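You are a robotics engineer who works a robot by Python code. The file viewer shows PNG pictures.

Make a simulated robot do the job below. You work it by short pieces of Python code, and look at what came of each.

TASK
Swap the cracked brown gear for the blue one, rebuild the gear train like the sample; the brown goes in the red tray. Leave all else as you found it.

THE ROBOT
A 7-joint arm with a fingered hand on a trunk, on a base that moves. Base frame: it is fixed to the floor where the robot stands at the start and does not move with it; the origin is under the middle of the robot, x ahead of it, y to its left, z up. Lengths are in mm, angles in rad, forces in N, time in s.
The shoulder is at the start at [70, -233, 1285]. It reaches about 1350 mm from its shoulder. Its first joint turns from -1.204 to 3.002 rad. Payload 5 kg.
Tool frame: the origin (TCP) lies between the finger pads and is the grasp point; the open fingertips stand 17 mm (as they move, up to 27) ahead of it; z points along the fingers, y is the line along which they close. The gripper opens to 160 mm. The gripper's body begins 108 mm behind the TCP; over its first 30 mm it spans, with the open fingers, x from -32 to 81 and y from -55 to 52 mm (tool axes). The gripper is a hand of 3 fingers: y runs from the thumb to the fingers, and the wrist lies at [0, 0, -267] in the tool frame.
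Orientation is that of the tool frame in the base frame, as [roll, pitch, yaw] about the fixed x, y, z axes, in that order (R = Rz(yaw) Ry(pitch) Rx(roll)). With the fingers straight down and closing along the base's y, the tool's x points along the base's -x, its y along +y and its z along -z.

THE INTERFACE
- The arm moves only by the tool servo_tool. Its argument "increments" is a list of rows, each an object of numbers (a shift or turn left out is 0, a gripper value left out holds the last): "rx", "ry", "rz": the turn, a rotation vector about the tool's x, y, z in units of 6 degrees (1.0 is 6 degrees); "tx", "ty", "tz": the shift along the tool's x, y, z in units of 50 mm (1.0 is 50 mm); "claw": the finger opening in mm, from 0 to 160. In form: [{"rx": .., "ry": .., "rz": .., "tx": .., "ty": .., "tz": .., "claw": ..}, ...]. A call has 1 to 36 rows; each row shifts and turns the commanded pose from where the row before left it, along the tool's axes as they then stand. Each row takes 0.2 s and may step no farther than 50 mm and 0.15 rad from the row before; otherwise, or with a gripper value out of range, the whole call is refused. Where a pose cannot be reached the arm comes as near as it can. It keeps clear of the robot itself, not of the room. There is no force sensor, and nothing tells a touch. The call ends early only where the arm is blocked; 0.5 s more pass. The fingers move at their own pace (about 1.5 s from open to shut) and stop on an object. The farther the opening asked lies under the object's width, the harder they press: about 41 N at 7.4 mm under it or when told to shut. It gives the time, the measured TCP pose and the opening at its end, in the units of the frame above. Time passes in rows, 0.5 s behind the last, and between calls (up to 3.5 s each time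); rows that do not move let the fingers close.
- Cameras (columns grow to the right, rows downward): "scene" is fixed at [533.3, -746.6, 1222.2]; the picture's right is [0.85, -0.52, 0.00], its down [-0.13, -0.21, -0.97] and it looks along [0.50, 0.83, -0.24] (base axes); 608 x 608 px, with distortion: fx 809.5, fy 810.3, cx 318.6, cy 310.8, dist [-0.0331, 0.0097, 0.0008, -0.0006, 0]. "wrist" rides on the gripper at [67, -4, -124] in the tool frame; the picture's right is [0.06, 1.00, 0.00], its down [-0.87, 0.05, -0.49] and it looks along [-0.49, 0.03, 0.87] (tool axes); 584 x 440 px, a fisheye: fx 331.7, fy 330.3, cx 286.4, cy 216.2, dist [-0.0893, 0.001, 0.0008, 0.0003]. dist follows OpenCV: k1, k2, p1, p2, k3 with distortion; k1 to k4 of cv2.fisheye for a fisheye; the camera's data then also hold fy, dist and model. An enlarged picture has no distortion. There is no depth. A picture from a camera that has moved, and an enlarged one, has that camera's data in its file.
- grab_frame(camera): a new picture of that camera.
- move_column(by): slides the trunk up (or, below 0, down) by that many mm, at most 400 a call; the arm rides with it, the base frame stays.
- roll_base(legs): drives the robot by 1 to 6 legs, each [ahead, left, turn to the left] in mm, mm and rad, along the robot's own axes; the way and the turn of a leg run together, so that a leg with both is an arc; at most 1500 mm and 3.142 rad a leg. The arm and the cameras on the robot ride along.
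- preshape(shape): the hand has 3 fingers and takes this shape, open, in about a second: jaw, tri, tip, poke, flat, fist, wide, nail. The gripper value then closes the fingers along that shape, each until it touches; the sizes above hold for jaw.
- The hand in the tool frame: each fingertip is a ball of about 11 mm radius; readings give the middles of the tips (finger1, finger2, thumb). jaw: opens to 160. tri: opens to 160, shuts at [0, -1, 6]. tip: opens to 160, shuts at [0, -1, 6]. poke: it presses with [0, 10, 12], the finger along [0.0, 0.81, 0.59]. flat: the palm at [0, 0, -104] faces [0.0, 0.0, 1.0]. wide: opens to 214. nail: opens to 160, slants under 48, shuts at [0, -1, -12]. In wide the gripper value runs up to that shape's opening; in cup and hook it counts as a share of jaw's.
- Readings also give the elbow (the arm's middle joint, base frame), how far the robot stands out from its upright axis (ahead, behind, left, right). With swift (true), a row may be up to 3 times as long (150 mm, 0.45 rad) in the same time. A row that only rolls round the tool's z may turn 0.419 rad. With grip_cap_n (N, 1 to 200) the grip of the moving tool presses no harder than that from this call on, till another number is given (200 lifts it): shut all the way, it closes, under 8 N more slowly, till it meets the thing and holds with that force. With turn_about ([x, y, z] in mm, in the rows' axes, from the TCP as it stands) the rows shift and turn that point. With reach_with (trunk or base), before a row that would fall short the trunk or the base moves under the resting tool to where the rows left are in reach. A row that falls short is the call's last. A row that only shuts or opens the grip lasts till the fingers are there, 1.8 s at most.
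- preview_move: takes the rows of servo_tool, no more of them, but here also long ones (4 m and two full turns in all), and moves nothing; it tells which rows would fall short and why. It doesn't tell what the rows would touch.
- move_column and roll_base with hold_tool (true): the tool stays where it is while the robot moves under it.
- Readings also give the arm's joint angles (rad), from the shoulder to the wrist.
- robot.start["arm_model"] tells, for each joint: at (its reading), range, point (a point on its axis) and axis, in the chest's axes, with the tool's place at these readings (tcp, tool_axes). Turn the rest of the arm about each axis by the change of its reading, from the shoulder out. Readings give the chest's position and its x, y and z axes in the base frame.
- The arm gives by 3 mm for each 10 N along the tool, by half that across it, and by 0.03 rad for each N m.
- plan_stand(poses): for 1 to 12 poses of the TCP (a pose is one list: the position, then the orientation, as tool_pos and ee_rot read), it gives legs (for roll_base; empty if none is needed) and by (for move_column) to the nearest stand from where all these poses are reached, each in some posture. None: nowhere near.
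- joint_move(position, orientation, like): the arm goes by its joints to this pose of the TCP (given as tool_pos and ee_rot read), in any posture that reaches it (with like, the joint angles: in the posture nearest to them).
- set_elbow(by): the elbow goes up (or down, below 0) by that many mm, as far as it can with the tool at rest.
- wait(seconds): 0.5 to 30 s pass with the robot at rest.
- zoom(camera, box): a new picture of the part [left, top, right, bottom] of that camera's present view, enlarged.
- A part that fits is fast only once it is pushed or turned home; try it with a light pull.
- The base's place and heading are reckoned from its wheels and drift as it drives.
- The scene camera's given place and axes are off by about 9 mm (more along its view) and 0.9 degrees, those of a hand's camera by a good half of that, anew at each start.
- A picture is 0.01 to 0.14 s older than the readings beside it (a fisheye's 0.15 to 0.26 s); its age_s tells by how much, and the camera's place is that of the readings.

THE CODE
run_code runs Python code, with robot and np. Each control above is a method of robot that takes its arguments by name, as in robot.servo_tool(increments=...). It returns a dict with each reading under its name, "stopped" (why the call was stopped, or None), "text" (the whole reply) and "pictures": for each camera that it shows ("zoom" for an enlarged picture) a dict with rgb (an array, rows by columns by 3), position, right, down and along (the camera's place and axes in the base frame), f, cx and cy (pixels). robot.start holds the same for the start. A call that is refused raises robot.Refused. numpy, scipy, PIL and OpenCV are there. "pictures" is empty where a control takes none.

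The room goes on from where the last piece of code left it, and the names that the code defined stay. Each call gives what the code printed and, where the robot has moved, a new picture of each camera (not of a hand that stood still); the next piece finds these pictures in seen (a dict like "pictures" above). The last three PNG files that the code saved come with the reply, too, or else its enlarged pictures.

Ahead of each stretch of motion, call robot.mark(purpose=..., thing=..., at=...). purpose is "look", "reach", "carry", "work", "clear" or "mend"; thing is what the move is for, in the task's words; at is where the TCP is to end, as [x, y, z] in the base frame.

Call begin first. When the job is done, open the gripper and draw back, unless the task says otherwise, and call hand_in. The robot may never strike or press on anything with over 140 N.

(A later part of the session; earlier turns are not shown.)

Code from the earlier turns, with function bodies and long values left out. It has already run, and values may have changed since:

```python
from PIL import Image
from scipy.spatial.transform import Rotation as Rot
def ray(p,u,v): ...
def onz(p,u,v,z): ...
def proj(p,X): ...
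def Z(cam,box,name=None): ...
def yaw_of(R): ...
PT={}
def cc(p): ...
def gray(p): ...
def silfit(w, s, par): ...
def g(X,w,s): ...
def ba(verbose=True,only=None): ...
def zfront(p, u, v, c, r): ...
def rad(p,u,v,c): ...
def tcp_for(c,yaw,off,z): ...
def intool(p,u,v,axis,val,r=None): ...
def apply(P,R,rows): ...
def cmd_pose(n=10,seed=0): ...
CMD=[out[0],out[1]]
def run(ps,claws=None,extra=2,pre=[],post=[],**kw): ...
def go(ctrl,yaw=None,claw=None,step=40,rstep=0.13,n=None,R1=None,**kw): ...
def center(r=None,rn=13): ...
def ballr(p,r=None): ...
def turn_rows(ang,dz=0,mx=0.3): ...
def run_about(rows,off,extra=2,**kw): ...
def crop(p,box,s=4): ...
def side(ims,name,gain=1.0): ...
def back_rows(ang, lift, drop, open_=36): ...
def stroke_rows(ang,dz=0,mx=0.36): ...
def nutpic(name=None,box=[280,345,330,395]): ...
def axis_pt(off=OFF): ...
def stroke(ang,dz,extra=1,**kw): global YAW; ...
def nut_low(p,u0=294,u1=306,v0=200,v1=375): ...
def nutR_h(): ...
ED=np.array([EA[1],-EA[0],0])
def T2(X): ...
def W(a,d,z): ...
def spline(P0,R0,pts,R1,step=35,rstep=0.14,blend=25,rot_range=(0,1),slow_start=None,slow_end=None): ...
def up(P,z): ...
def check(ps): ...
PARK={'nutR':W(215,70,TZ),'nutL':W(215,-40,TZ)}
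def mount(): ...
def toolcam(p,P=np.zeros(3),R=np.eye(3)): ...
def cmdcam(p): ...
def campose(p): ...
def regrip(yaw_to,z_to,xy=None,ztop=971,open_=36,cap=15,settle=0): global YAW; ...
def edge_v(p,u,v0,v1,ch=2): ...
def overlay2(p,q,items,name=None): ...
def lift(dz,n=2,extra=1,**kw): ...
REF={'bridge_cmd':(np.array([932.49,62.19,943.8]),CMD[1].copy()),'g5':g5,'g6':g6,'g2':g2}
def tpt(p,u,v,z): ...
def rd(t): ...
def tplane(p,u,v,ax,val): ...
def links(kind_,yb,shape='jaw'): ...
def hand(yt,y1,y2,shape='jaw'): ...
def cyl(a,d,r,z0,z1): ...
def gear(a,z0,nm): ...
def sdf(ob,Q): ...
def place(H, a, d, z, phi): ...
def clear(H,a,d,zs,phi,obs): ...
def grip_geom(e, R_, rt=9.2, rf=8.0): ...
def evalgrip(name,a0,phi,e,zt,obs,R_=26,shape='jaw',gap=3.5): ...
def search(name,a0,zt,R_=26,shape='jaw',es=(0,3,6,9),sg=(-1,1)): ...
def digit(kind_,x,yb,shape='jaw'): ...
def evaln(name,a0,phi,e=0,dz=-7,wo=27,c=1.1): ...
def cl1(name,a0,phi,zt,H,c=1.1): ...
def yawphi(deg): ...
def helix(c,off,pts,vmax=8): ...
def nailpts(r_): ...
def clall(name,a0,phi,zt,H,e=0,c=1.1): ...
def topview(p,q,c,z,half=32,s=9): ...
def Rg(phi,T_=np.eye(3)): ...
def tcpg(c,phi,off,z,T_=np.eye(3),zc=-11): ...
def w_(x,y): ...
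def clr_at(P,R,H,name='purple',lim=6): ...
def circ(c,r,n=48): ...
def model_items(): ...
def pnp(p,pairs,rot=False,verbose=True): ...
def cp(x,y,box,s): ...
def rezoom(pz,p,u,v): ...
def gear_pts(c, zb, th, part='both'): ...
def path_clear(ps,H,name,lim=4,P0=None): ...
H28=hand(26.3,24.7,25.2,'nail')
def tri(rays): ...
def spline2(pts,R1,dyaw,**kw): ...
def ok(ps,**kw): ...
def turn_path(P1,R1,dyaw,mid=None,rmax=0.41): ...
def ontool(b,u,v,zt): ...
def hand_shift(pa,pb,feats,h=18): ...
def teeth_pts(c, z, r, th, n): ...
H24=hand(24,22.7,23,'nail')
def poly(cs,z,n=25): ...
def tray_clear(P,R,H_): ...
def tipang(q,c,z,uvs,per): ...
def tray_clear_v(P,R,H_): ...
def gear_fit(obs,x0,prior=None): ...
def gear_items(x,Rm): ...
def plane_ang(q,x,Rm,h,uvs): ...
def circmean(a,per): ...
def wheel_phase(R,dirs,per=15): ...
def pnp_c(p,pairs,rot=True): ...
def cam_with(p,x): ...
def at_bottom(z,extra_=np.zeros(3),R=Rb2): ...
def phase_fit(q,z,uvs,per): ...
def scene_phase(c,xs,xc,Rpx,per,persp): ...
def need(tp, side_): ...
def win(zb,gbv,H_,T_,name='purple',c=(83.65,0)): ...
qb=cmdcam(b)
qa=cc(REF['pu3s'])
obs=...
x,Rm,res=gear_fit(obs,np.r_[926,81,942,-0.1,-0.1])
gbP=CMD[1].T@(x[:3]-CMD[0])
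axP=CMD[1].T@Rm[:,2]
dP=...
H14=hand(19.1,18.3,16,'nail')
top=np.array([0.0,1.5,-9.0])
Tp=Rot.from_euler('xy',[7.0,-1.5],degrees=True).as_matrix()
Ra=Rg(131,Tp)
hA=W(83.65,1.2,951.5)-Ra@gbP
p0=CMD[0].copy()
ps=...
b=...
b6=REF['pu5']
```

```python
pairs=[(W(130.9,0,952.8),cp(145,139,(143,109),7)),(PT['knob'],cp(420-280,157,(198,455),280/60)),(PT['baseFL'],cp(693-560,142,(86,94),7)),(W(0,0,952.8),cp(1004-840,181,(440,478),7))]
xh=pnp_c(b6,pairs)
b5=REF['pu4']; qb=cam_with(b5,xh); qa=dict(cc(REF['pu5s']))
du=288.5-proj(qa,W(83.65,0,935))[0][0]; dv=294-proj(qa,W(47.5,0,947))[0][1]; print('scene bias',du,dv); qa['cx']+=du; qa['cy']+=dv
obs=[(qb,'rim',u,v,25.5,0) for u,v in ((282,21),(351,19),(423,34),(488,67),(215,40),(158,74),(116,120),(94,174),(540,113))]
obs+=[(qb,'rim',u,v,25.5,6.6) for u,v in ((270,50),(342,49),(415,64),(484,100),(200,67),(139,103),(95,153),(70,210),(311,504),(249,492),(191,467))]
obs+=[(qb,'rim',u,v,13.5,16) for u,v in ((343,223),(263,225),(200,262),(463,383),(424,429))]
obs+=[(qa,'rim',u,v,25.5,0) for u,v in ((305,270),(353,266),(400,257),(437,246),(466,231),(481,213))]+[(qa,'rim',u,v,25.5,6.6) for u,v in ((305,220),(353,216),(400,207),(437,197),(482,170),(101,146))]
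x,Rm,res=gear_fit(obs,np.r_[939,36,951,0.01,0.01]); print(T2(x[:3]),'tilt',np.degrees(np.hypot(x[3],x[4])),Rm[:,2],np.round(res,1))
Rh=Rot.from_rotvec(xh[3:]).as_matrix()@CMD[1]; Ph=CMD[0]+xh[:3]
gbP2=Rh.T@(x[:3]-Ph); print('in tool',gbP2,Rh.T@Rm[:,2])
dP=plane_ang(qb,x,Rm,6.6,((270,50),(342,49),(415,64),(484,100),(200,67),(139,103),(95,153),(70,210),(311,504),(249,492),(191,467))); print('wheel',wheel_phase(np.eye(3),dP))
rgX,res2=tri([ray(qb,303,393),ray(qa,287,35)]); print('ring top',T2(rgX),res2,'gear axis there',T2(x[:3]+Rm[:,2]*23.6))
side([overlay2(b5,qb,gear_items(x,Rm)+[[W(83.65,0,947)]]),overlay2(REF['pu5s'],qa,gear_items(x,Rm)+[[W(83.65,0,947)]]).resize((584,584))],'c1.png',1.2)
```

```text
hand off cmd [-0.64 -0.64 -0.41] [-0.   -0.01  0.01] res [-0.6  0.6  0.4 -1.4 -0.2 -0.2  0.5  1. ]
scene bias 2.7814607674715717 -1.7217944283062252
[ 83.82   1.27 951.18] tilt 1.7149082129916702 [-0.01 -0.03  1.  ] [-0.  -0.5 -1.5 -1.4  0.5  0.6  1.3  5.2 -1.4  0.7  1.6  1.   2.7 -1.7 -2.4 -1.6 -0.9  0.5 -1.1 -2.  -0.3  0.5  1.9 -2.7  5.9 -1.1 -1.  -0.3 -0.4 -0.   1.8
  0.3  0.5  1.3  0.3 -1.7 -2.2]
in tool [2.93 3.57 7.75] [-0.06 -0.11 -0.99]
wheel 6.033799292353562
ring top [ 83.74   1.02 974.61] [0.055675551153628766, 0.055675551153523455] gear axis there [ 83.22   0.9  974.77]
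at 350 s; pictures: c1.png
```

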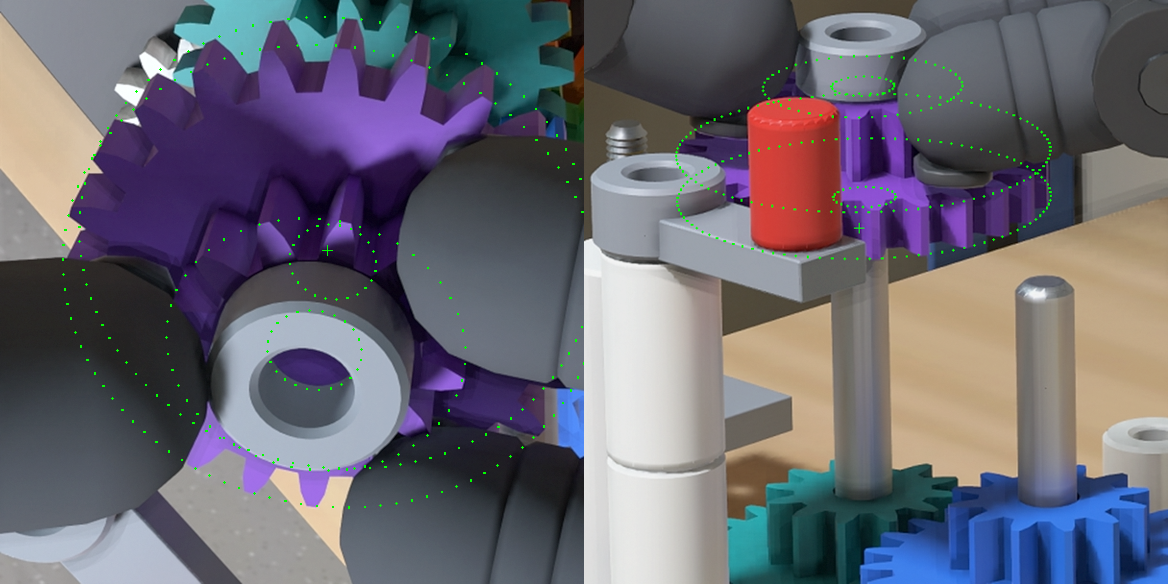

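```python
gbP=gbP2.copy(); b0=CMD[0]+CMD[1]@gbP; corr_=W(83.65,0,0)-W(83.72,1.12,0)
def atA(z,ph,extra_=np.zeros(3)):
    R=Rg(ph,Tp); return (b0+corr_+extra_+[0,0,z-951.2]-R@gbP,R)
ps=[atA(z,float(np.interp(z,[927,938],[126.3,131]))) for z in (950.3,948.5,946.8,944.5,941,936.5,932,927.5,923.5,920.8,919.5)]
print(path_clear([(P+xh[:3],R) for P,R in ps],H14,'purple',4))
if ok(ps):
    r=run(ps,extra=3)
    b=Z('wrist',[215,130,375,290],'w1.png'); REF['pu6']=b
    a=Z('scene',[215,335,305,425],'s1.png')
```

```text
{'hub': (-2.2, 18, 8, 932.7), 'shB': (-2.6, 145, 7, 935.7), 'col': (-1.2, 18, 9, 929.0)}
11 every row is in reach
t 353.0 stop None P [936.   34.6 928.1] yaw -1.925 z-axis [-12.3   1.9 -99.2] w 13.3 tips [[15.1, 18.3, -12.2], [-15.3, 15.9, -11.5], [0.3, -19.1, -13.3]] q [2.119, 0.068, -2.438, 1.681, -0.684, 0.583, -2.773]
  cmd [936.24  34.68 928.08] err [-0.24 -0.08  0.02]
at 353 s; pictures: scene, wrist, w1.png, s1.png
```

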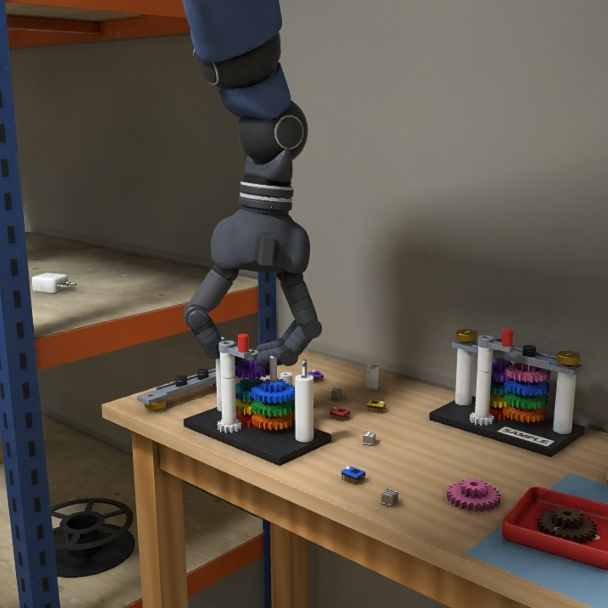

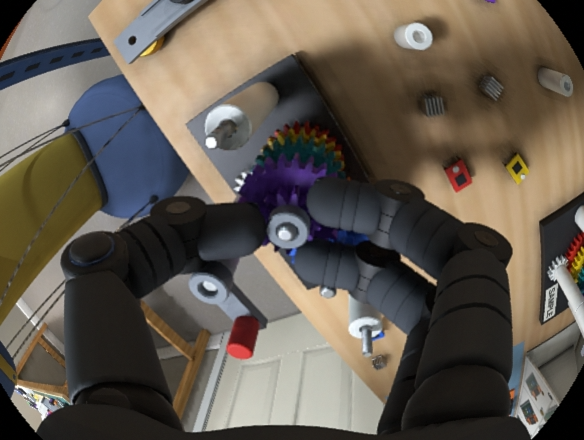

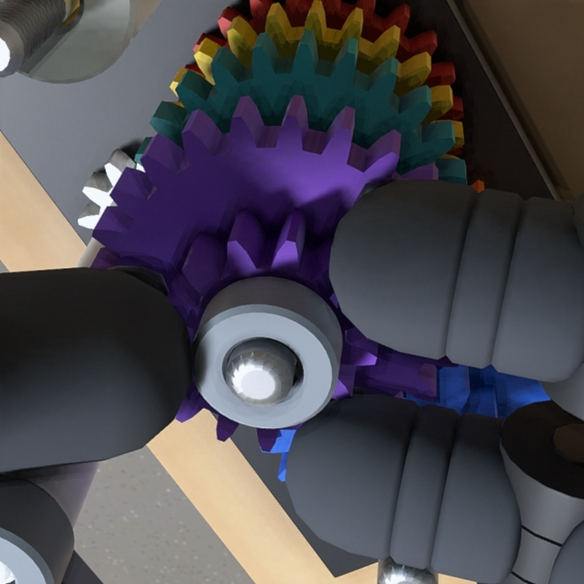

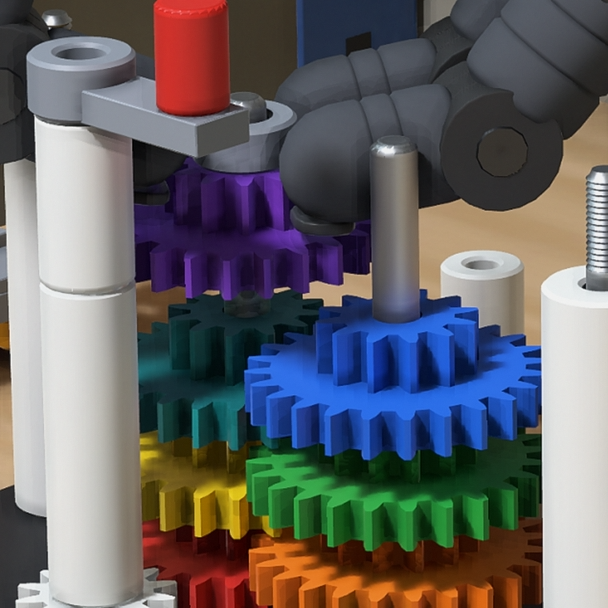

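```python
a=Z('scene',[228,355,284,411],'s1.png'); REF['pu7s']=a
qa=cc(a); print(proj(qa,W(83.65,0,920)),proj(qa,W(47.5,0,920)))
print('wheel',phase_fit(cmdcam(REF['pu6']),926.3,[(237,120),(291,119),(345,131),(397,157),(184,133),(140,160),(107,196),(91,236),(264,449),(221,440),(181,418)],15))
```

```text
[[251.87 183.27]] [[493.2  259.24]]
wheel (np.float64(10.1), np.float64(25.2), array([ 83.8,   0.3, 926.3]), 0.34)
at 353 s; pictures: s1.png
```

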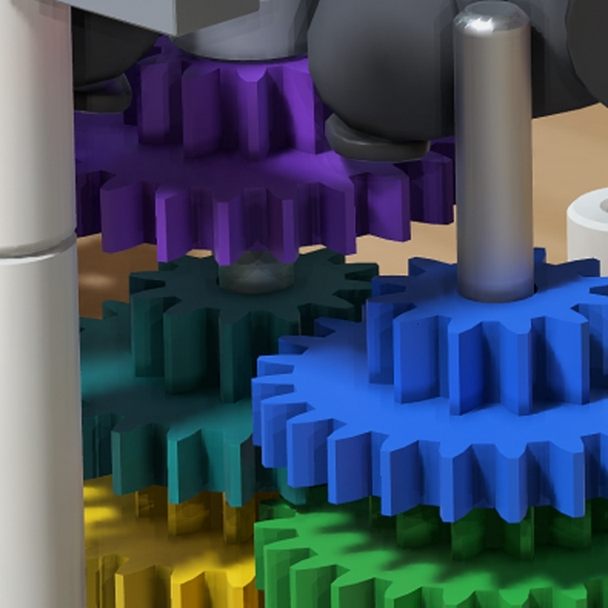

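```python
ps=[atA(z,126.3) for z in (918.2,916.7,915,913.2,911.6,910.6)]
r=run(ps,extra=2)
b=Z('wrist',[215,130,375,290],'w1.png'); REF['pu8']=b
a=Z('scene',[215,335,305,425],'s1.png')
```

```text
t 354.7 stop None P [936.4  36.1 919.2] yaw -1.927 z-axis [-12.3   1.9 -99.2] w 13.2 tips [[15.1, 18.3, -12.2], [-15.3, 15.9, -11.5], [0.3, -19.1, -13.3]] q [2.107, 0.066, -2.442, 1.679, -0.682, 0.572, -2.772]
  cmd [936.24  34.68 919.18] err [0.16 1.42 0.02]
at 355 s; pictures: scene, wrist, w1.png, s1.png
```

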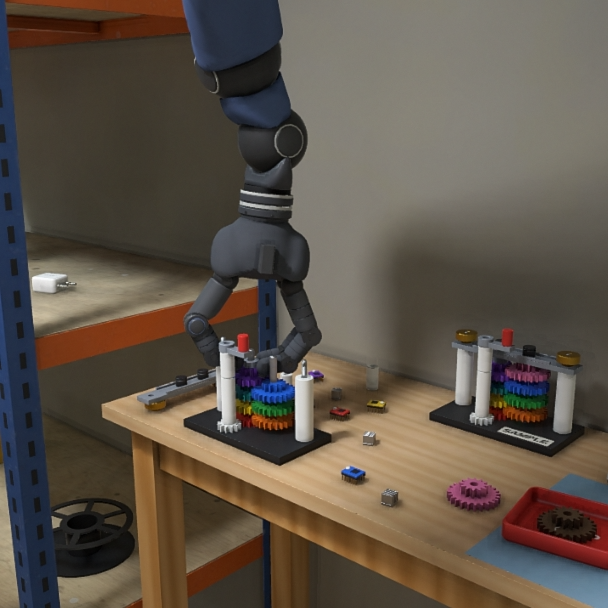

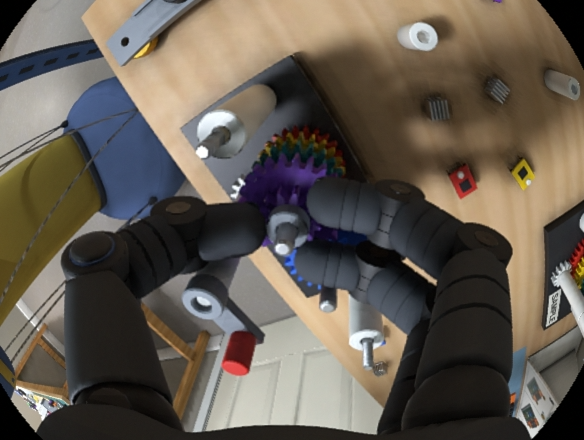

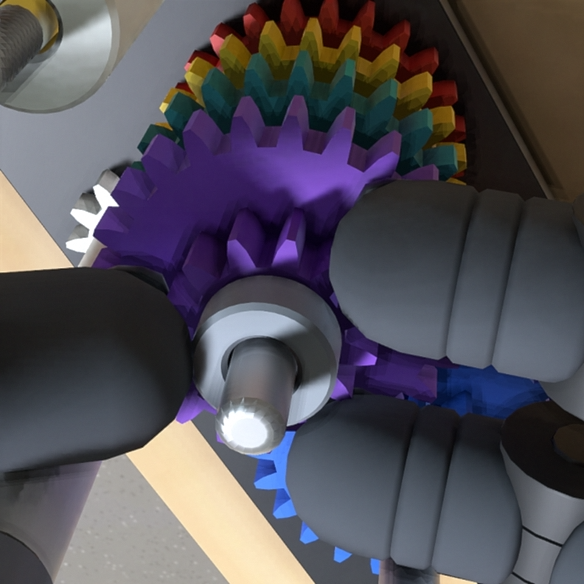

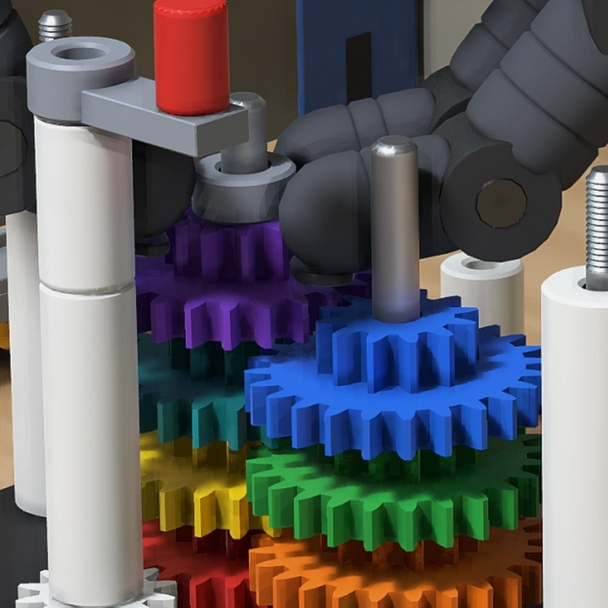

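```python
robot.mark(purpose='clear',thing='purple gear with its spacer ring',at=[float(CMD[0][0]),float(CMD[0][1]),985.0])
r=run([],pre=[{'claw':25}],extra=1)
b=Z('wrist',[215,130,375,290],'w1.png'); REF['pu9']=b
a=Z('scene',[215,335,305,425],'s1.png')
a2=Z('scene',[444,463,504,523],'s2.png'); REF['pink_s']=a2
```

```text
t 356.1 stop None P [936.2  36.3 918.2] yaw -1.927 z-axis [-12.5   2.  -99.2] w 24.6 tips [[15.0, 23.0, -12.2], [-15.2, 21.2, -11.9], [-0.5, -25.2, -13.0]] q [2.107, 0.066, -2.44, 1.679, -0.681, 0.571, -2.77]
  cmd [936.24  34.68 919.18] err [-0.04  1.62 -0.98]
at 356 s; pictures: scene, wrist, w1.png, s1.png, s2.png
```

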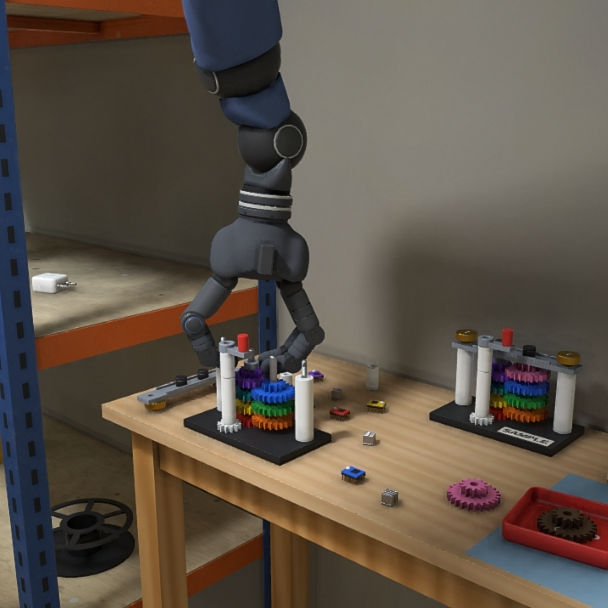

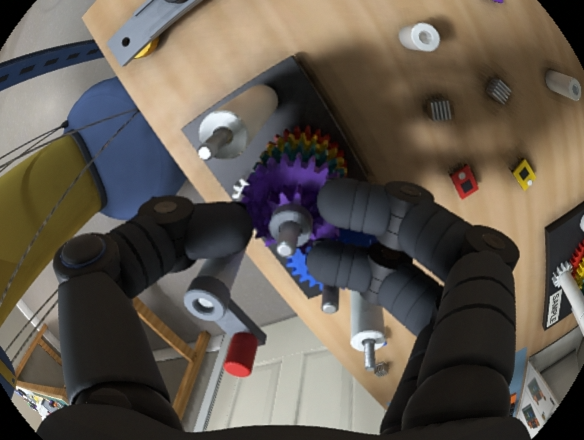

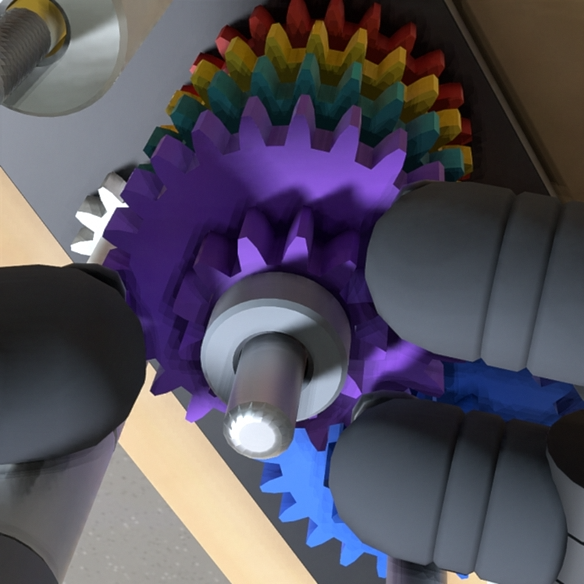

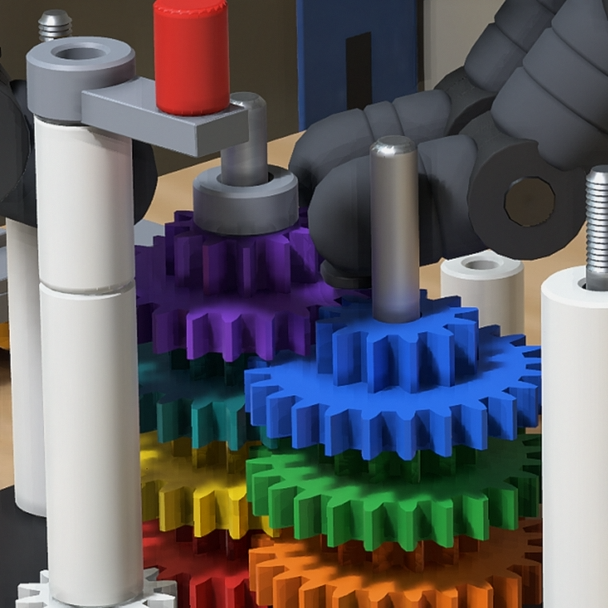

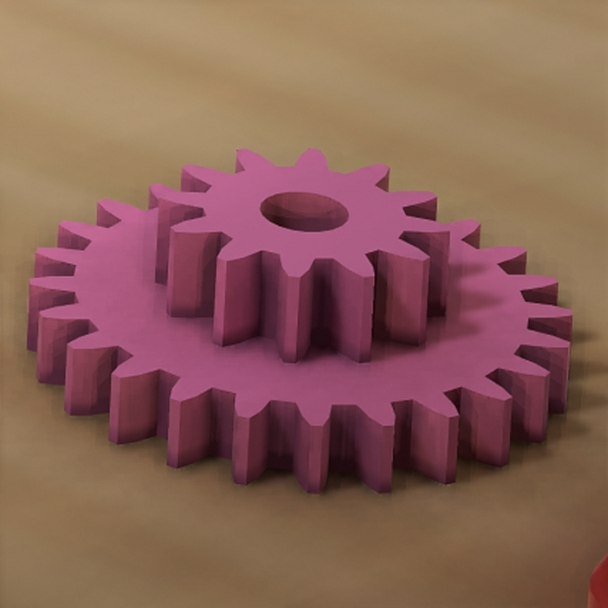

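```python
q=cmdcam(REF['pu9'])
print('purple wheel',phase_fit(q,915.4,[(246,121),(299,121),(352,133),(403,157),(195,134),(153,159),(119,194),(104,235),(191,418),(155,391)],15))
q=cc(REF['pink_s']); print('pink',phase_fit(q,867.8,[(220,260),(294,275),(368,273),(425,256),(449,230),(173,231),(158,198),(312,149),(243,150),(385,166)],30))
T7=Rot.from_euler('x',7,degrees=True).as_matrix(); gk=np.array([-0.5,3.8,6.7])
for zb in (945,938,931,925,922,919):
    s=''
    for ph in range(58,82,3):
        R=Rg(ph,T7); cl=clr_at(W(47.5,0,zb)-R@gk,R,H14,'pink',9); cl.pop('shB',None)
        if cl: k=min(cl,key=lambda k:cl[k][0]); s+=' %d:%s%.1f'%(ph,k[:3],cl[k][0])
    print(zb,s)
s=''
for ph in range(58,82,3):
    R=Rg(ph,T7); cl=clr_at(W(47.5,0,919.5)-R@gk,R,H24,'pink',9); cl.pop('shB',None); k=min(cl,key=lambda k:cl[k][0]); s+=' %d:%s%.1f'%(ph,k[:3],cl[k][0])
print('open',s)
```

```text
purple wheel (np.float64(10.3), np.float64(25.3), array([ 82.5,   0.7, 915.4]), 0.25)
pink (np.float64(13.7), np.float64(13.5), array([-204.6,   18.4,  867.8]), 0.26)
945  58:shA7.4 61:arm6.9 64:kno5.6 67:kno3.8 70:kno2.0 73:kno0.3 76:kno-1.4 79:kno-3.1
938  58:shA3.5 61:shA4.1 64:arm3.4 67:arm2.1 70:arm0.8 73:arm-0.5 76:arm-1.7 79:kno-3.1
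931  58:shA1.0 61:shA1.8 64:shA2.7 67:arm1.6 70:arm0.3 73:arm-1.1 76:arm-2.6 79:arm-3.9
925  58:rin0.3 61:rin0.8 64:rin1.5 67:arm2.3 70:arm0.5 73:arm-1.3 76:arm-3.0 79:arm-3.7
922  58:rin-1.5 61:rin-0.9 64:rin-0.3 67:rin0.5 70:arm0.8 73:arm-1.1 76:arm-1.3 79:arm-2.5
919  58:rin-3.3 61:rin-2.6 64:rin-1.8 67:rin-0.9 70:rin0.1 73:arm-1.1 76:arm-2.7 79:arm-2.7
open  58:rin-3.4 61:rin-2.2 64:rin-1.1 67:rin0.2 70:pur1.0 73:arm0.4 76:arm-1.7 79:arm-3.2
at 356 s; pictures: none, as the robot has not moved
```

```python
pu=[atA(z,float(np.interp(z,[927,938],[126.3,131]))) for z in (913,919,927,935,946,961,975)]
phK=63
hK=tcp_for(PARK['pink_seen'],yawphi(phK),(0.5,1.8),869)
if ok(pu):
    r=run(pu,extra=0)
    robot.mark(purpose='reach',thing='pink gear',at=[float(hK[0]),float(hK[1]),855.0])
    dy=yawphi(phK)-(yaw_of(CMD[1])%(2*np.pi)); print(dy)
    ps=turn_path(hK*[1,1,0]+[0,0,915],Rg(phK),dy,mid=[CMD[0]*[1,1,0]+[0,0,1012],W(-60,0,1010),hK*[1,1,0]+[0,0,985]])
    ps+=[(hK*[1,1,0]+[0,0,z],Rg(phK)) for z in (903,888,877,871,869)]
    print(np.round([list(T2(p[0])) for p in ps],0)); pc=path_clear(ps,H28,'pink',10); print(pc)
    if ok(ps) and all(v[0]>4 for v in pc.values()):
        r=run(ps,claws=[None]*8+[28]+[None]*(len(ps)-9),extra=3,swift=True)
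        b=Z('wrist',[225,130,345,250],'w1.png'); REF['pk1']=b
        a=Z('scene',[215,335,305,425],'s1.png')
```

```text
7 every row is in reach
t 358.0 stop None P [935.8  35.1 983.4] yaw -2.009 z-axis [-12.3   3.3 -99.2] w 24.4 tips [[15.0, 23.0, -12.2], [-15.2, 21.2, -11.9], [-0.5, -25.2, -13.0]] q [2.178, 0.101, -2.398, 1.695, -0.723, 0.635, -2.704]
  cmd [936.12  34.96 983.58] err [-0.32  0.14 -0.18]
-5.096361415823442
[[  83.   -3.  986.]
 [  79.   -3.  991.]
 [  66.   -2.  997.]
 [  46.   -1. 1000.]
 [  20.   -0. 1002.]
 [ -10.    2. 1001.]
 [ -42.    4.  999.]
 [ -75.    6.  995.]
 [-107.    9.  988.]
 [-137.   12.  979.]
 [-164.   14.  968.]
 [-186.   17.  954.]
 [-201.   18.  938.]
 [-206.   19.  925.]
 [-207.   19.  918.]
 [-207.   19.  915.]
 [-207.   19.  903.]
 [-207.   19.  888.]
 [-207.   19.  877.]
 [-207.   19.  871.]
 [-207.   19.  869.]]
{}
21 every row is in reach
t 362.8 stop None P [1037.9 -238.4  868.2] yaw -0.817 z-axis [  -0.3   -0.  -100. ] w 26.9 tips [[14.6, 23.5, -12.3], [-15.6, 24.0, -12.4], [0.2, -26.3, -12.6]] q [1.775, 0.576, -2.046, 1.524, -1.218, 0.185, 1.759]
  cmd [1037.77 -238.7   869.  ] err [ 0.13  0.3  -0.8 ]
at 363 s; pictures: scene, wrist, w1.png, s1.png
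```

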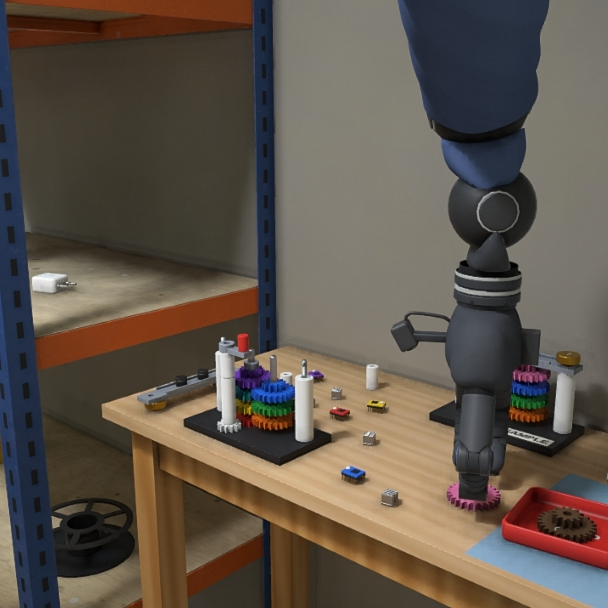

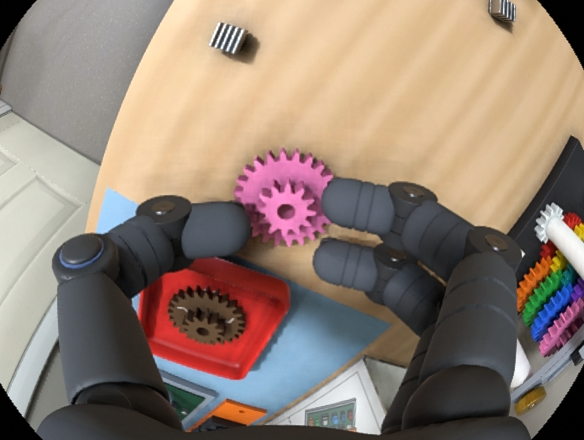

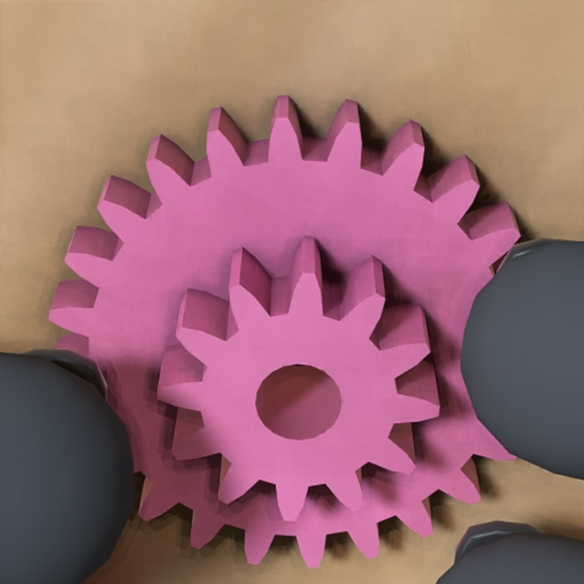

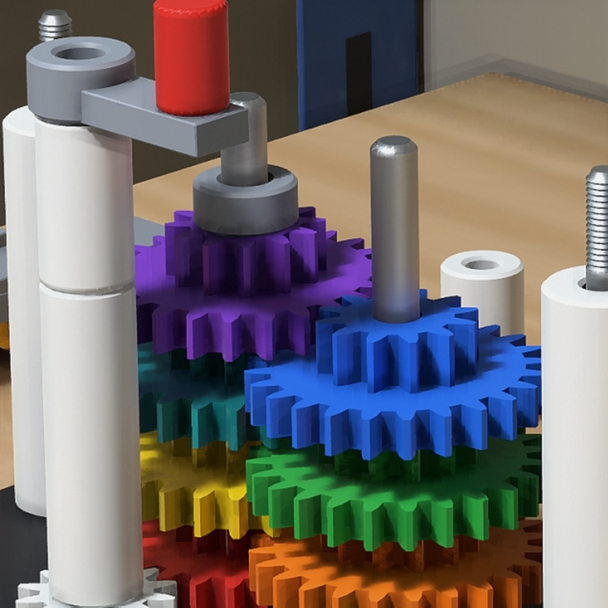

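```python
b=REF['pk1']; q=cmdcam(b); cb=onz(q,299,401,867.8); print(cb,CMD[1].T@(cb-CMD[0]))
print(phase_fit(q,867.8,[(158,392),(439,410),(308,274),(289,520),(236,281),(378,297),(180,327),(427,350),(412,468),(357,508),(223,501),(175,453)],30),np.degrees(np.arctan2(CMD[1][1,0],CMD[1][0,0])))
g7=tcp_for(cb,yawphi(phK),(0.5,2.0),855.0)
robot.mark(purpose='reach',thing='pink gear',at=[float(x) for x in g7])
r=run([(g7*[1,1,0]+[0,0,z],CMD[1]) for z in (866,861,857,855)],post=[{},{'claw':11}],extra=5,grip_cap_n=9)
b1=Z('wrist',[225,150,345,270]); REF['pk2']=b1
robot.mark(purpose='carry',thing='pink gear',at=[947.0,-0.7,926.0])
r=run([(g7+[0,0,dz],CMD[1]) for dz in (0.8,1.6,2.6,4,7,11,14)],extra=3)
b2=Z('wrist',[225,150,345,270]); REF['pk3']=b2; a=Z('scene',[434,437,514,517],'s1.png'); REF['pk3s']=a
side([Image.fromarray(b1['rgb']),Image.fromarray(b2['rgb'])],'c1.png',1.2)
```

```text
[1036.7  -237.05  867.8 ] [1.94 0.34 1.2 ]
(np.float64(12.5), np.float64(13.6), array([-205.4,   18.7,  867.8]), 0.16) 132.99077010764404
t 365.3 stop None P [1035.2 -239.6  854.8] yaw -0.817 z-axis [  -0.3   -0.  -100. ] w 17.3 tips [[15.4, 18.7, -12.8], [-14.7, 18.1, -13.5], [0.1, -19.7, -13.2]] q [1.77, 0.572, -2.061, 1.529, -1.197, 0.18, 1.768]
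  cmd [1035.58 -238.78  855.  ] err [-0.38 -0.82 -0.2 ]
t 367.4 stop None P [1036.1 -238.6  867.1] yaw -0.817 z-axis [  -0.3   -0.  -100. ] w 13.9 tips [[15.0, 15.9, -12.5], [-15.2, 17.3, -12.0], [-0.9, -20.2, -13.1]] q [1.784, 0.576, -2.054, 1.532, -1.213, 0.188, 1.766]
  cmd [1035.58 -238.78  869.  ] err [ 0.52  0.18 -1.9 ]
at 367 s; pictures: scene, wrist, s1.png, c1.png
```

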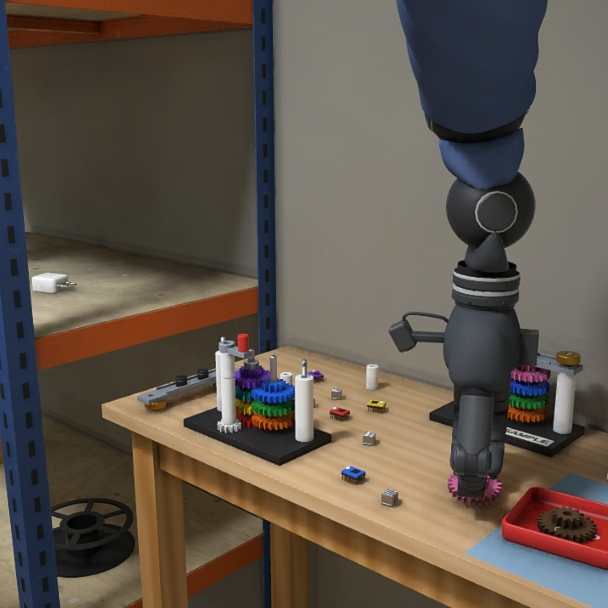

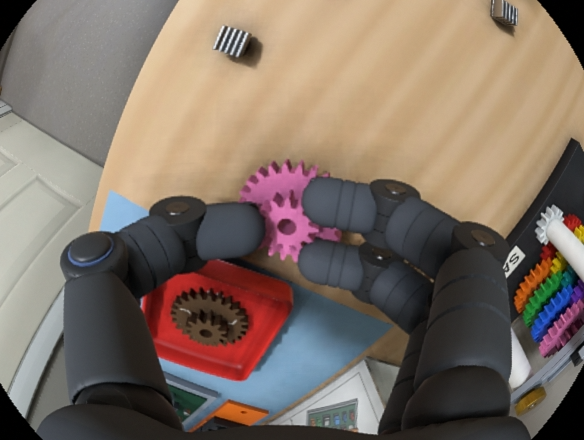

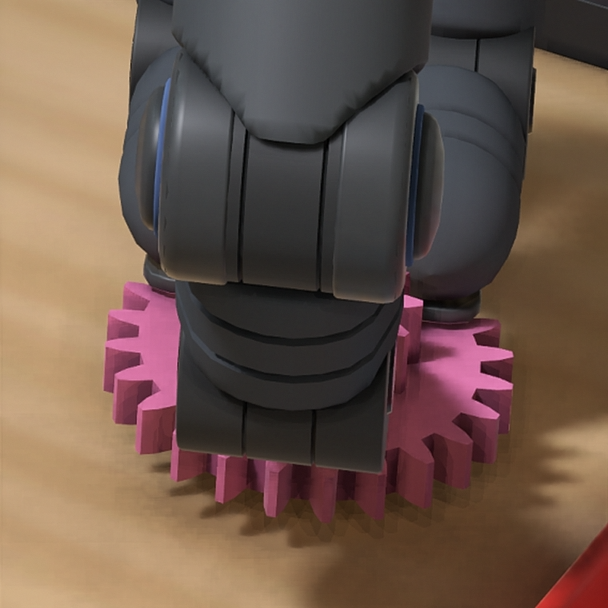

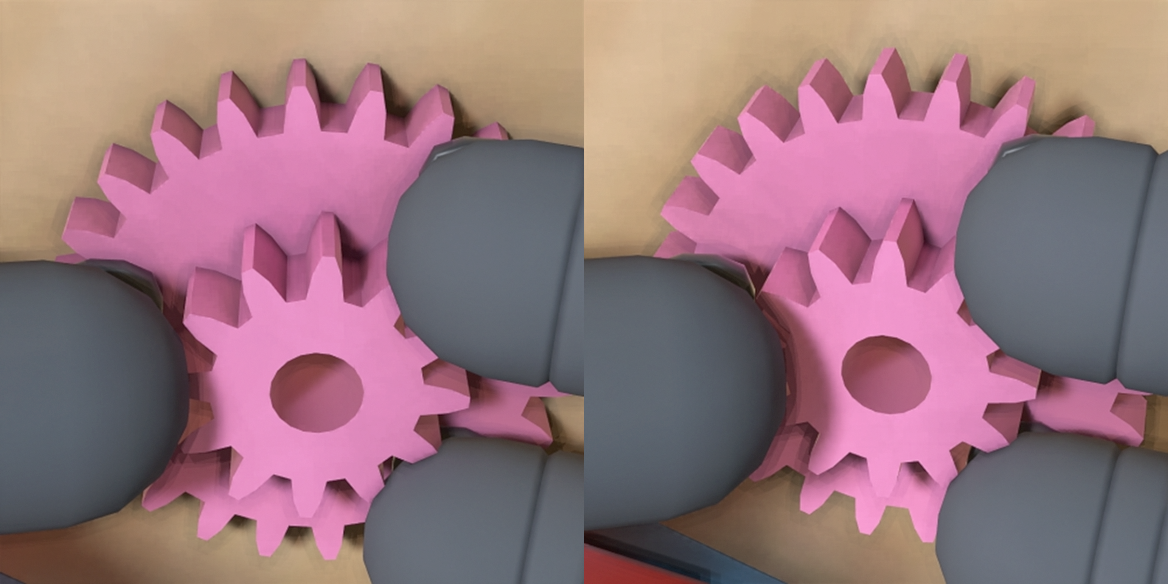

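```python
b=REF['pk3']; qb=cmdcam(b)
bot=[(u-584,v) for u,v in ((890,47),(962,54),(1028,76),(822,58),(764,86),(721,127),(688,176),(1088,115))]
topw=[(u-584,v) for u,v in ((872,75),(946,82),(1016,104),(801,85),(742,114),(694,156),(663,211),(867,533),(806,512),(928,542),(1142,443))]
pin=[(u-584,v) for u,v in ((887,241),(810,254),(878,497),(1036,385),(813,471),(1012,443))]
obs=[(qb,'pt',887-584,374,0,16)]+[(qb,'rim',u,v,25.5,0) for u,v in bot]+[(qb,'rim',u,v,25.5,6.6) for u,v in topw]+[(qb,'rim',u,v,13.5,16) for u,v in pin]
x,Rm,res=gear_fit(obs,np.r_[1037,-236,862,0.1,-0.1]); gk=CMD[1].T@(x[:3]-CMD[0]); axK=CMD[1].T@Rm[:,2]; print('in tool',gk,axK,np.degrees(np.hypot(x[3],x[4])),np.round(res,1))
dK=plane_ang(qb,x,Rm,6.6,topw)@CMD[1]
Tk=Rot.from_euler('x',9,degrees=True).as_matrix()
for ph in (64,66,68,70,72): print(ph,round(wheel_phase(Rg(ph,Tk),dK),1))
for zb in (945,938,931,925,922,920):
    s=''
    for ph in range(61,76,2):
        R=Rg(ph,Tk); cl=clr_at(W(47.5,0,zb)-R@gk,R,H14,'pink',9); cl.pop('shB',None)
        if cl: k=min(cl,key=lambda k:cl[k][0]); s+=' %d:%s%.1f'%(ph,k[:3],cl[k][0])
    print(zb,s)
```

```text
in tool [-0.09  3.82  6.85] [-0.01 -0.19 -0.98] 11.105018273271048 [-1.6  1.4 -1.  -0.4 -1.2 -1.6 -0.8  1.9  0.2 -1.   2.4  3.5  2.  -0.6 -0.2 -1.4 -0.6 -0.  -1.  -0.4 -1.2 -1.   0.3 -1.  -2.2  0.5  3.8]
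64 7.5
66 5.5
68 3.5
70 1.5
72 14.5
945  61:kno7.4 63:kno6.3 65:kno5.1 67:kno4.0 69:kno2.9 71:kno1.8 73:kno0.8 75:kno-0.4
938  61:shA4.2 63:arm4.6 65:arm3.7 67:arm2.9 69:arm2.1 71:arm1.3 73:arm0.5 75:kno-0.5
931  61:shA2.2 63:shA2.8 65:arm3.0 67:arm2.1 69:arm1.3 71:arm0.4 73:arm-0.6 75:arm-1.8
925  61:rin1.1 63:rin1.6 65:rin2.0 67:arm2.2 69:arm1.1 71:arm-0.1 73:arm-1.2 75:arm-2.4
922  61:rin-0.9 63:rin-0.4 65:rin0.1 67:rin0.7 69:arm1.1 71:arm-0.1 73:arm-1.2 75:arm-1.3
920  61:rin-2.0 63:rin-1.4 65:rin-0.8 67:rin-0.2 69:rin0.4 71:arm0.1 73:arm-1.1 75:arm-2.0
at 367 s; pictures: none, as the robot has not moved
```

```python
Tk=Rot.from_euler('xy',[9.5,0],degrees=True).as_matrix(); Rk=Rg(67,Tk); print(Rk@axK)
hB=W(47.3,-0.3,951.5)-Rk@gk
robot.mark(purpose='carry',thing='pink gear',at=[float(hB[0]),float(hB[1]),927.0])
p0=CMD[0].copy()
ps=spline(CMD[0],CMD[1],[p0*[1,1,0]+[0,0,925],hB+(p0-hB)*[0.5,0.5,0]+[0,0,21],hB+[0,0,21],hB],Rk,step=24,rstep=0.1,blend=[30,35,14],rot_range=(0.1,0.75),slow_start=(3,8),slow_end=(4,5))
print(np.round([T2(p[0]+p[1]@gk) for p in ps],1)); pc=path_clear(ps,H14,'pink',6); print(pc)
if ok(ps) and all(v[0]>2 for v in pc.values()):
    r=run(ps,extra=3)
    b5=Z('wrist',[225,150,345,270]); REF['pk5']=b5
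    b6=Z('wrist',[160,80,420,340]); REF['pk6']=b6
    side([Image.fromarray(b5['rgb']),Image.fromarray(b6['rgb'])],'c1.png',1.2)
    a=Z('scene',[245,330,301,386],'s1.png'); REF['pk6s']=a
```

```text
[-0.02 -0.02  1.  ]
[[-205.1   20.6  870.6]
 [-205.1   20.6  889.1]
 [-199.9   20.1  910.9]
 [-184.2   18.8  926.7]
 [-163.7   17.1  936. ]
 [-143.1   15.4  944.9]
 [-122.4   13.6  953.9]
 [-101.7   11.8  962.5]
 [ -80.1   10.   968.8]
 [ -57.8    8.1  972. ]
 [ -35.3    6.3  972.5]
 [ -12.7    4.4  972.5]
 [   9.9    2.6  972.5]
 [  32.3    0.9  972.5]
 [  46.3   -0.2  964.9]
 [  47.3   -0.3  955.8]
 [  47.3   -0.3  951.5]]
{'knob': (5.1, 21, 16, 958.9)}
17 every row is in reach
t 371.5 stop None P [944.9  -1.3 957.9] yaw -0.891 z-axis [-12.9 -10.1 -98.6] w 13.8 tips [[15.0, 15.9, -12.5], [-15.2, 17.3, -12.0], [-0.5, -18.9, -13.1]] q [1.944, 0.199, -2.084, 1.593, -1.267, 0.456, 2.217]
  cmd [946.53  -1.04 958.88] err [-1.63 -0.26 -0.98]
at 372 s; pictures: scene, wrist, c1.png, s1.png
```

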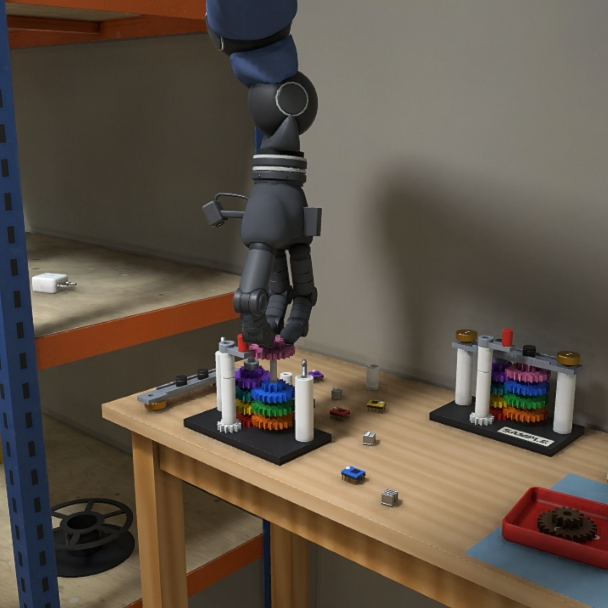

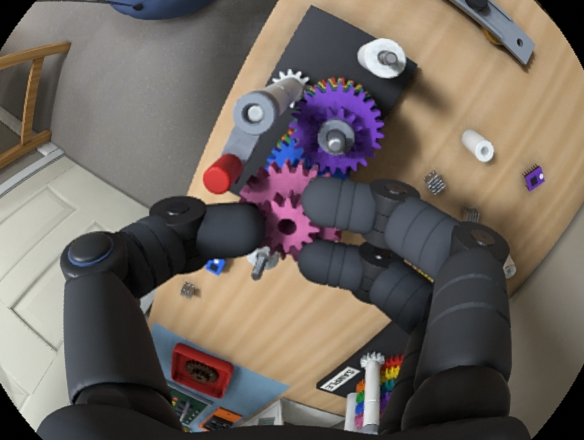

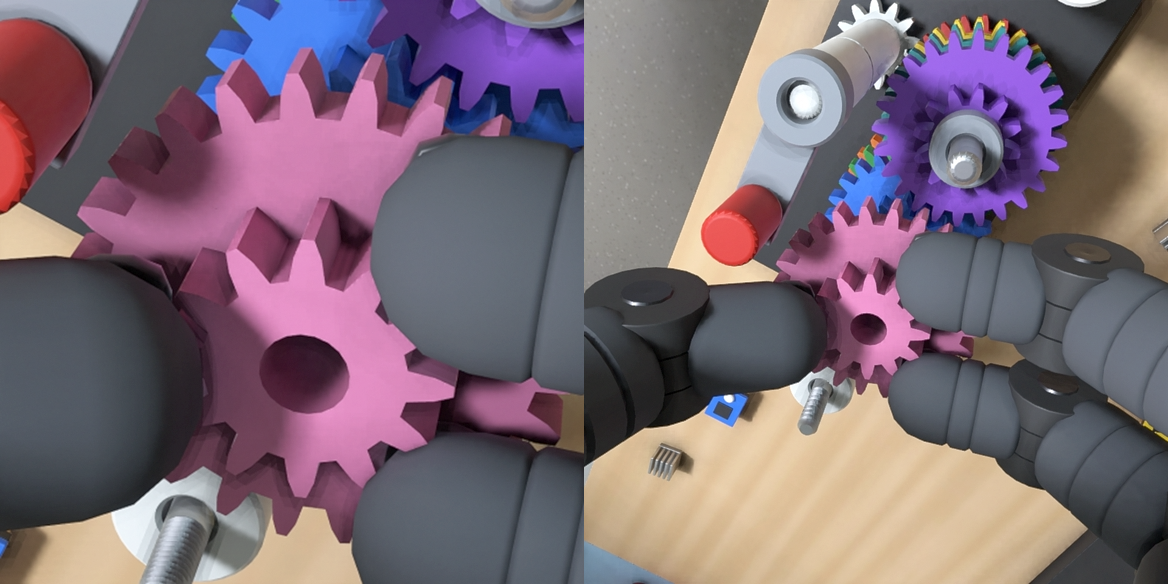

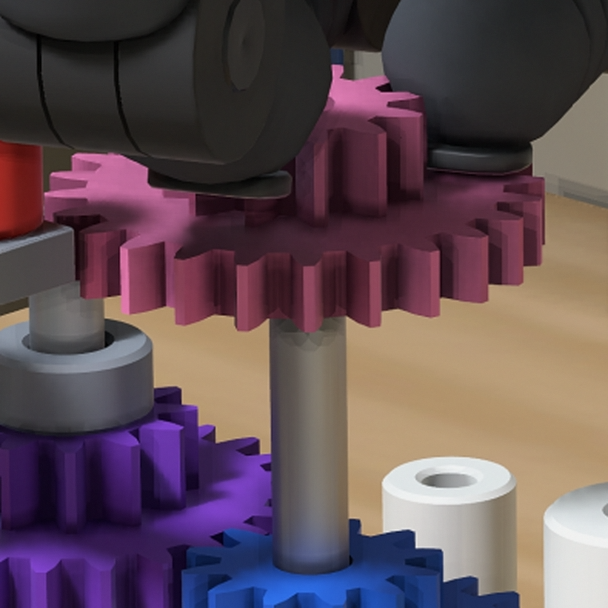

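```python
b6=REF['pk6']
side([crop(b6,(188,70,248,130),5),crop(b6,(115,207,175,267),5),crop(b6,(350,138,410,198),5),crop(b6,(194,398,254,458),5)],'c2.png')
```

```text
at 372 s; pictures: c2.png
```

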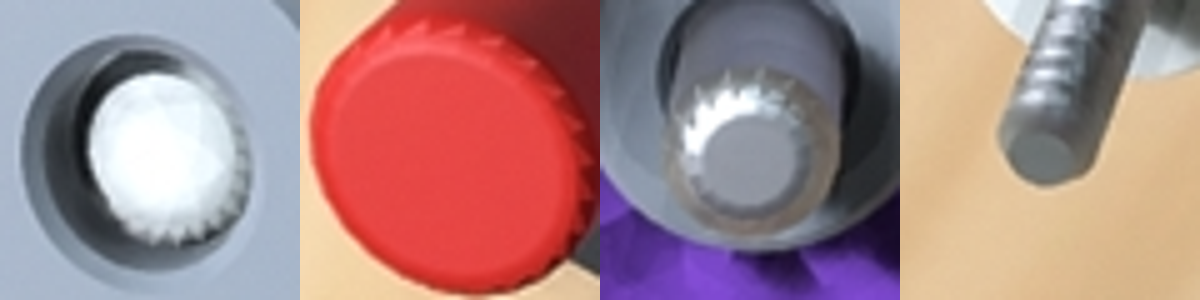

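```python
pairs=[(PT['crank'],cp(137,159,(188,70),5)),(PT['knob'],cp(447-300,169,(115,207),5)),(W(83.65,0,947),cp(750-600,159,(350,138),5)),(W(0,0,952.8),cp(1041-900,158,(194,398),5))]
xh=pnp_c(b6,pairs)
b5=REF['pk5']; qb=cam_with(b5,xh); qa=dict(cc(REF['pk6s'])); du=309-proj(qa,W(47.5,0,935))[0][0]; qa['cx']+=du; qa['cy']-=2
bot=((307,48),(379,54),(445,76),(238,59),(181,87),(138,128),(105,177),(504,115))
topw=((289,76),(364,82),(433,104),(219,87),(160,115),(111,158),(80,212),(283,534),(223,513),(344,542),(558,442))
pin=((305,241),(228,254),(295,497),(453,385),(231,471),(430,443))
obs=[(qb,'pt',304,374,0,16)]+[(qb,'rim',u,v,25.5,0) for u,v in bot]+[(qb,'rim',u,v,25.5,6.6) for u,v in topw]+[(qb,'rim',u,v,13.5,16) for u,v in pin]
obs+=[(qa,'rim',u,v,25.5,0) for u,v in ((125,315),(180,325),(243,331),(310,332),(375,326),(436,316),(485,302),(521,284),(83,298))]
x,Rm,res=gear_fit(obs,np.r_[949,1,950,0.02,0.02]); print(T2(x[:3]),'tilt',np.degrees(np.hypot(x[3],x[4])),Rm[:,2],np.round(res,1))
Rh=Rot.from_rotvec(xh[3:]).as_matrix()@CMD[1]; Ph=CMD[0]+xh[:3]; gk=Rh.T@(x[:3]-Ph); print('in tool',gk,Rh.T@Rm[:,2])
print('wheel',wheel_phase(np.eye(3),plane_ang(qb,x,Rm,6.6,topw)), scene_phase(W(47.5,0,0),[180,243,310,375,436],296.5,249,15,0.027))
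print('purple pinion',scene_phase(W(83.65,0,0),[7,71,133],68,128,30,0.015))
xk=x.copy()
```

```text
hand off cmd [-1.02 -0.2  -1.05] [-0.01 -0.    0.  ] res [ 0.4  0.7 -0.  -0.4 -0.3 -0.8 -0.2  0.5]
[ 47.31  -1.29 950.49] tilt 0.7854814645761761 [-0.01 -0.01  1.  ] [-0.3  1.9 -0.5 -0.8 -1.4 -1.5 -0.4  2.6  1.2 -0.5  2.9  3.2  2.3  0.9  0.5 -0.6 -0.1  0.1 -0.2  0.5  0.1 -1.2 -0.5 -0.3 -0.6  1.6  4.2 -0.7  0.8  0.9  0.2
  1.   0.3 -0.3 -0.  -0.1]
in tool [-0.14  3.86  6.79] [-0.   -0.18 -0.98]
[2.8 2.9 3.  2.9 3.2]
wheel 4.549342594275678 3.9
[1.9 1.3 0.1]
purple pinion 3.7
at 372 s; pictures: none, as the robot has not moved
```

```python
b0=CMD[0]+CMD[1]@gk; corr_=W(47.5,0,0)-W(47.31,-1.1,0)
def atB(z,ph):
    R=Rg(ph,Tk); return (b0+corr_+[0,0,z-950.5]-R@gk,R)
ps=[atB(z,float(np.interp(z,[927,938],[70.3,67]))) for z in (950,948.5,946.8,944.5,941,936.5,932,928.5,926.3,924.8,923.2,921.8,920.6)]
pc=path_clear([(P+xh[:3],R) for P,R in ps],H14,'pink',4); print(pc)
if ok(ps) and all(v[0]>-0.6 for v in pc.values()):
    r=run(ps,extra=3)
    b=Z('wrist',[215,120,375,280],'w1.png'); REF['pk7']=b
    a=Z('scene',[230,335,320,425],'s1.png')
```

```text
{'knob': (1.9, 19, 8, 933.6), 'arm': (0.2, 19, 8, 933.6), 'ring': (0.9, 72, 12, 927.9), 'shB': (3.8, 0, 9, 932.1), 'purpleP': (1.9, 143, 12, 927.9)}
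13 every row is in reach
t 374.8 stop None P [947.2  -0.5 927.2] yaw -0.943 z-axis [-13.8  -9.2 -98.6] w 13.8 tips [[14.6, 16.5, -11.7], [-14.3, 18.0, -11.9], [-0.5, -18.9, -13.1]] q [1.902, 0.197, -2.094, 1.578, -1.244, 0.431, 2.267]
  cmd [947.45  -0.42 928.98] err [-0.25 -0.08 -1.78]
at 375 s; pictures: scene, wrist, w1.png, s1.png
```

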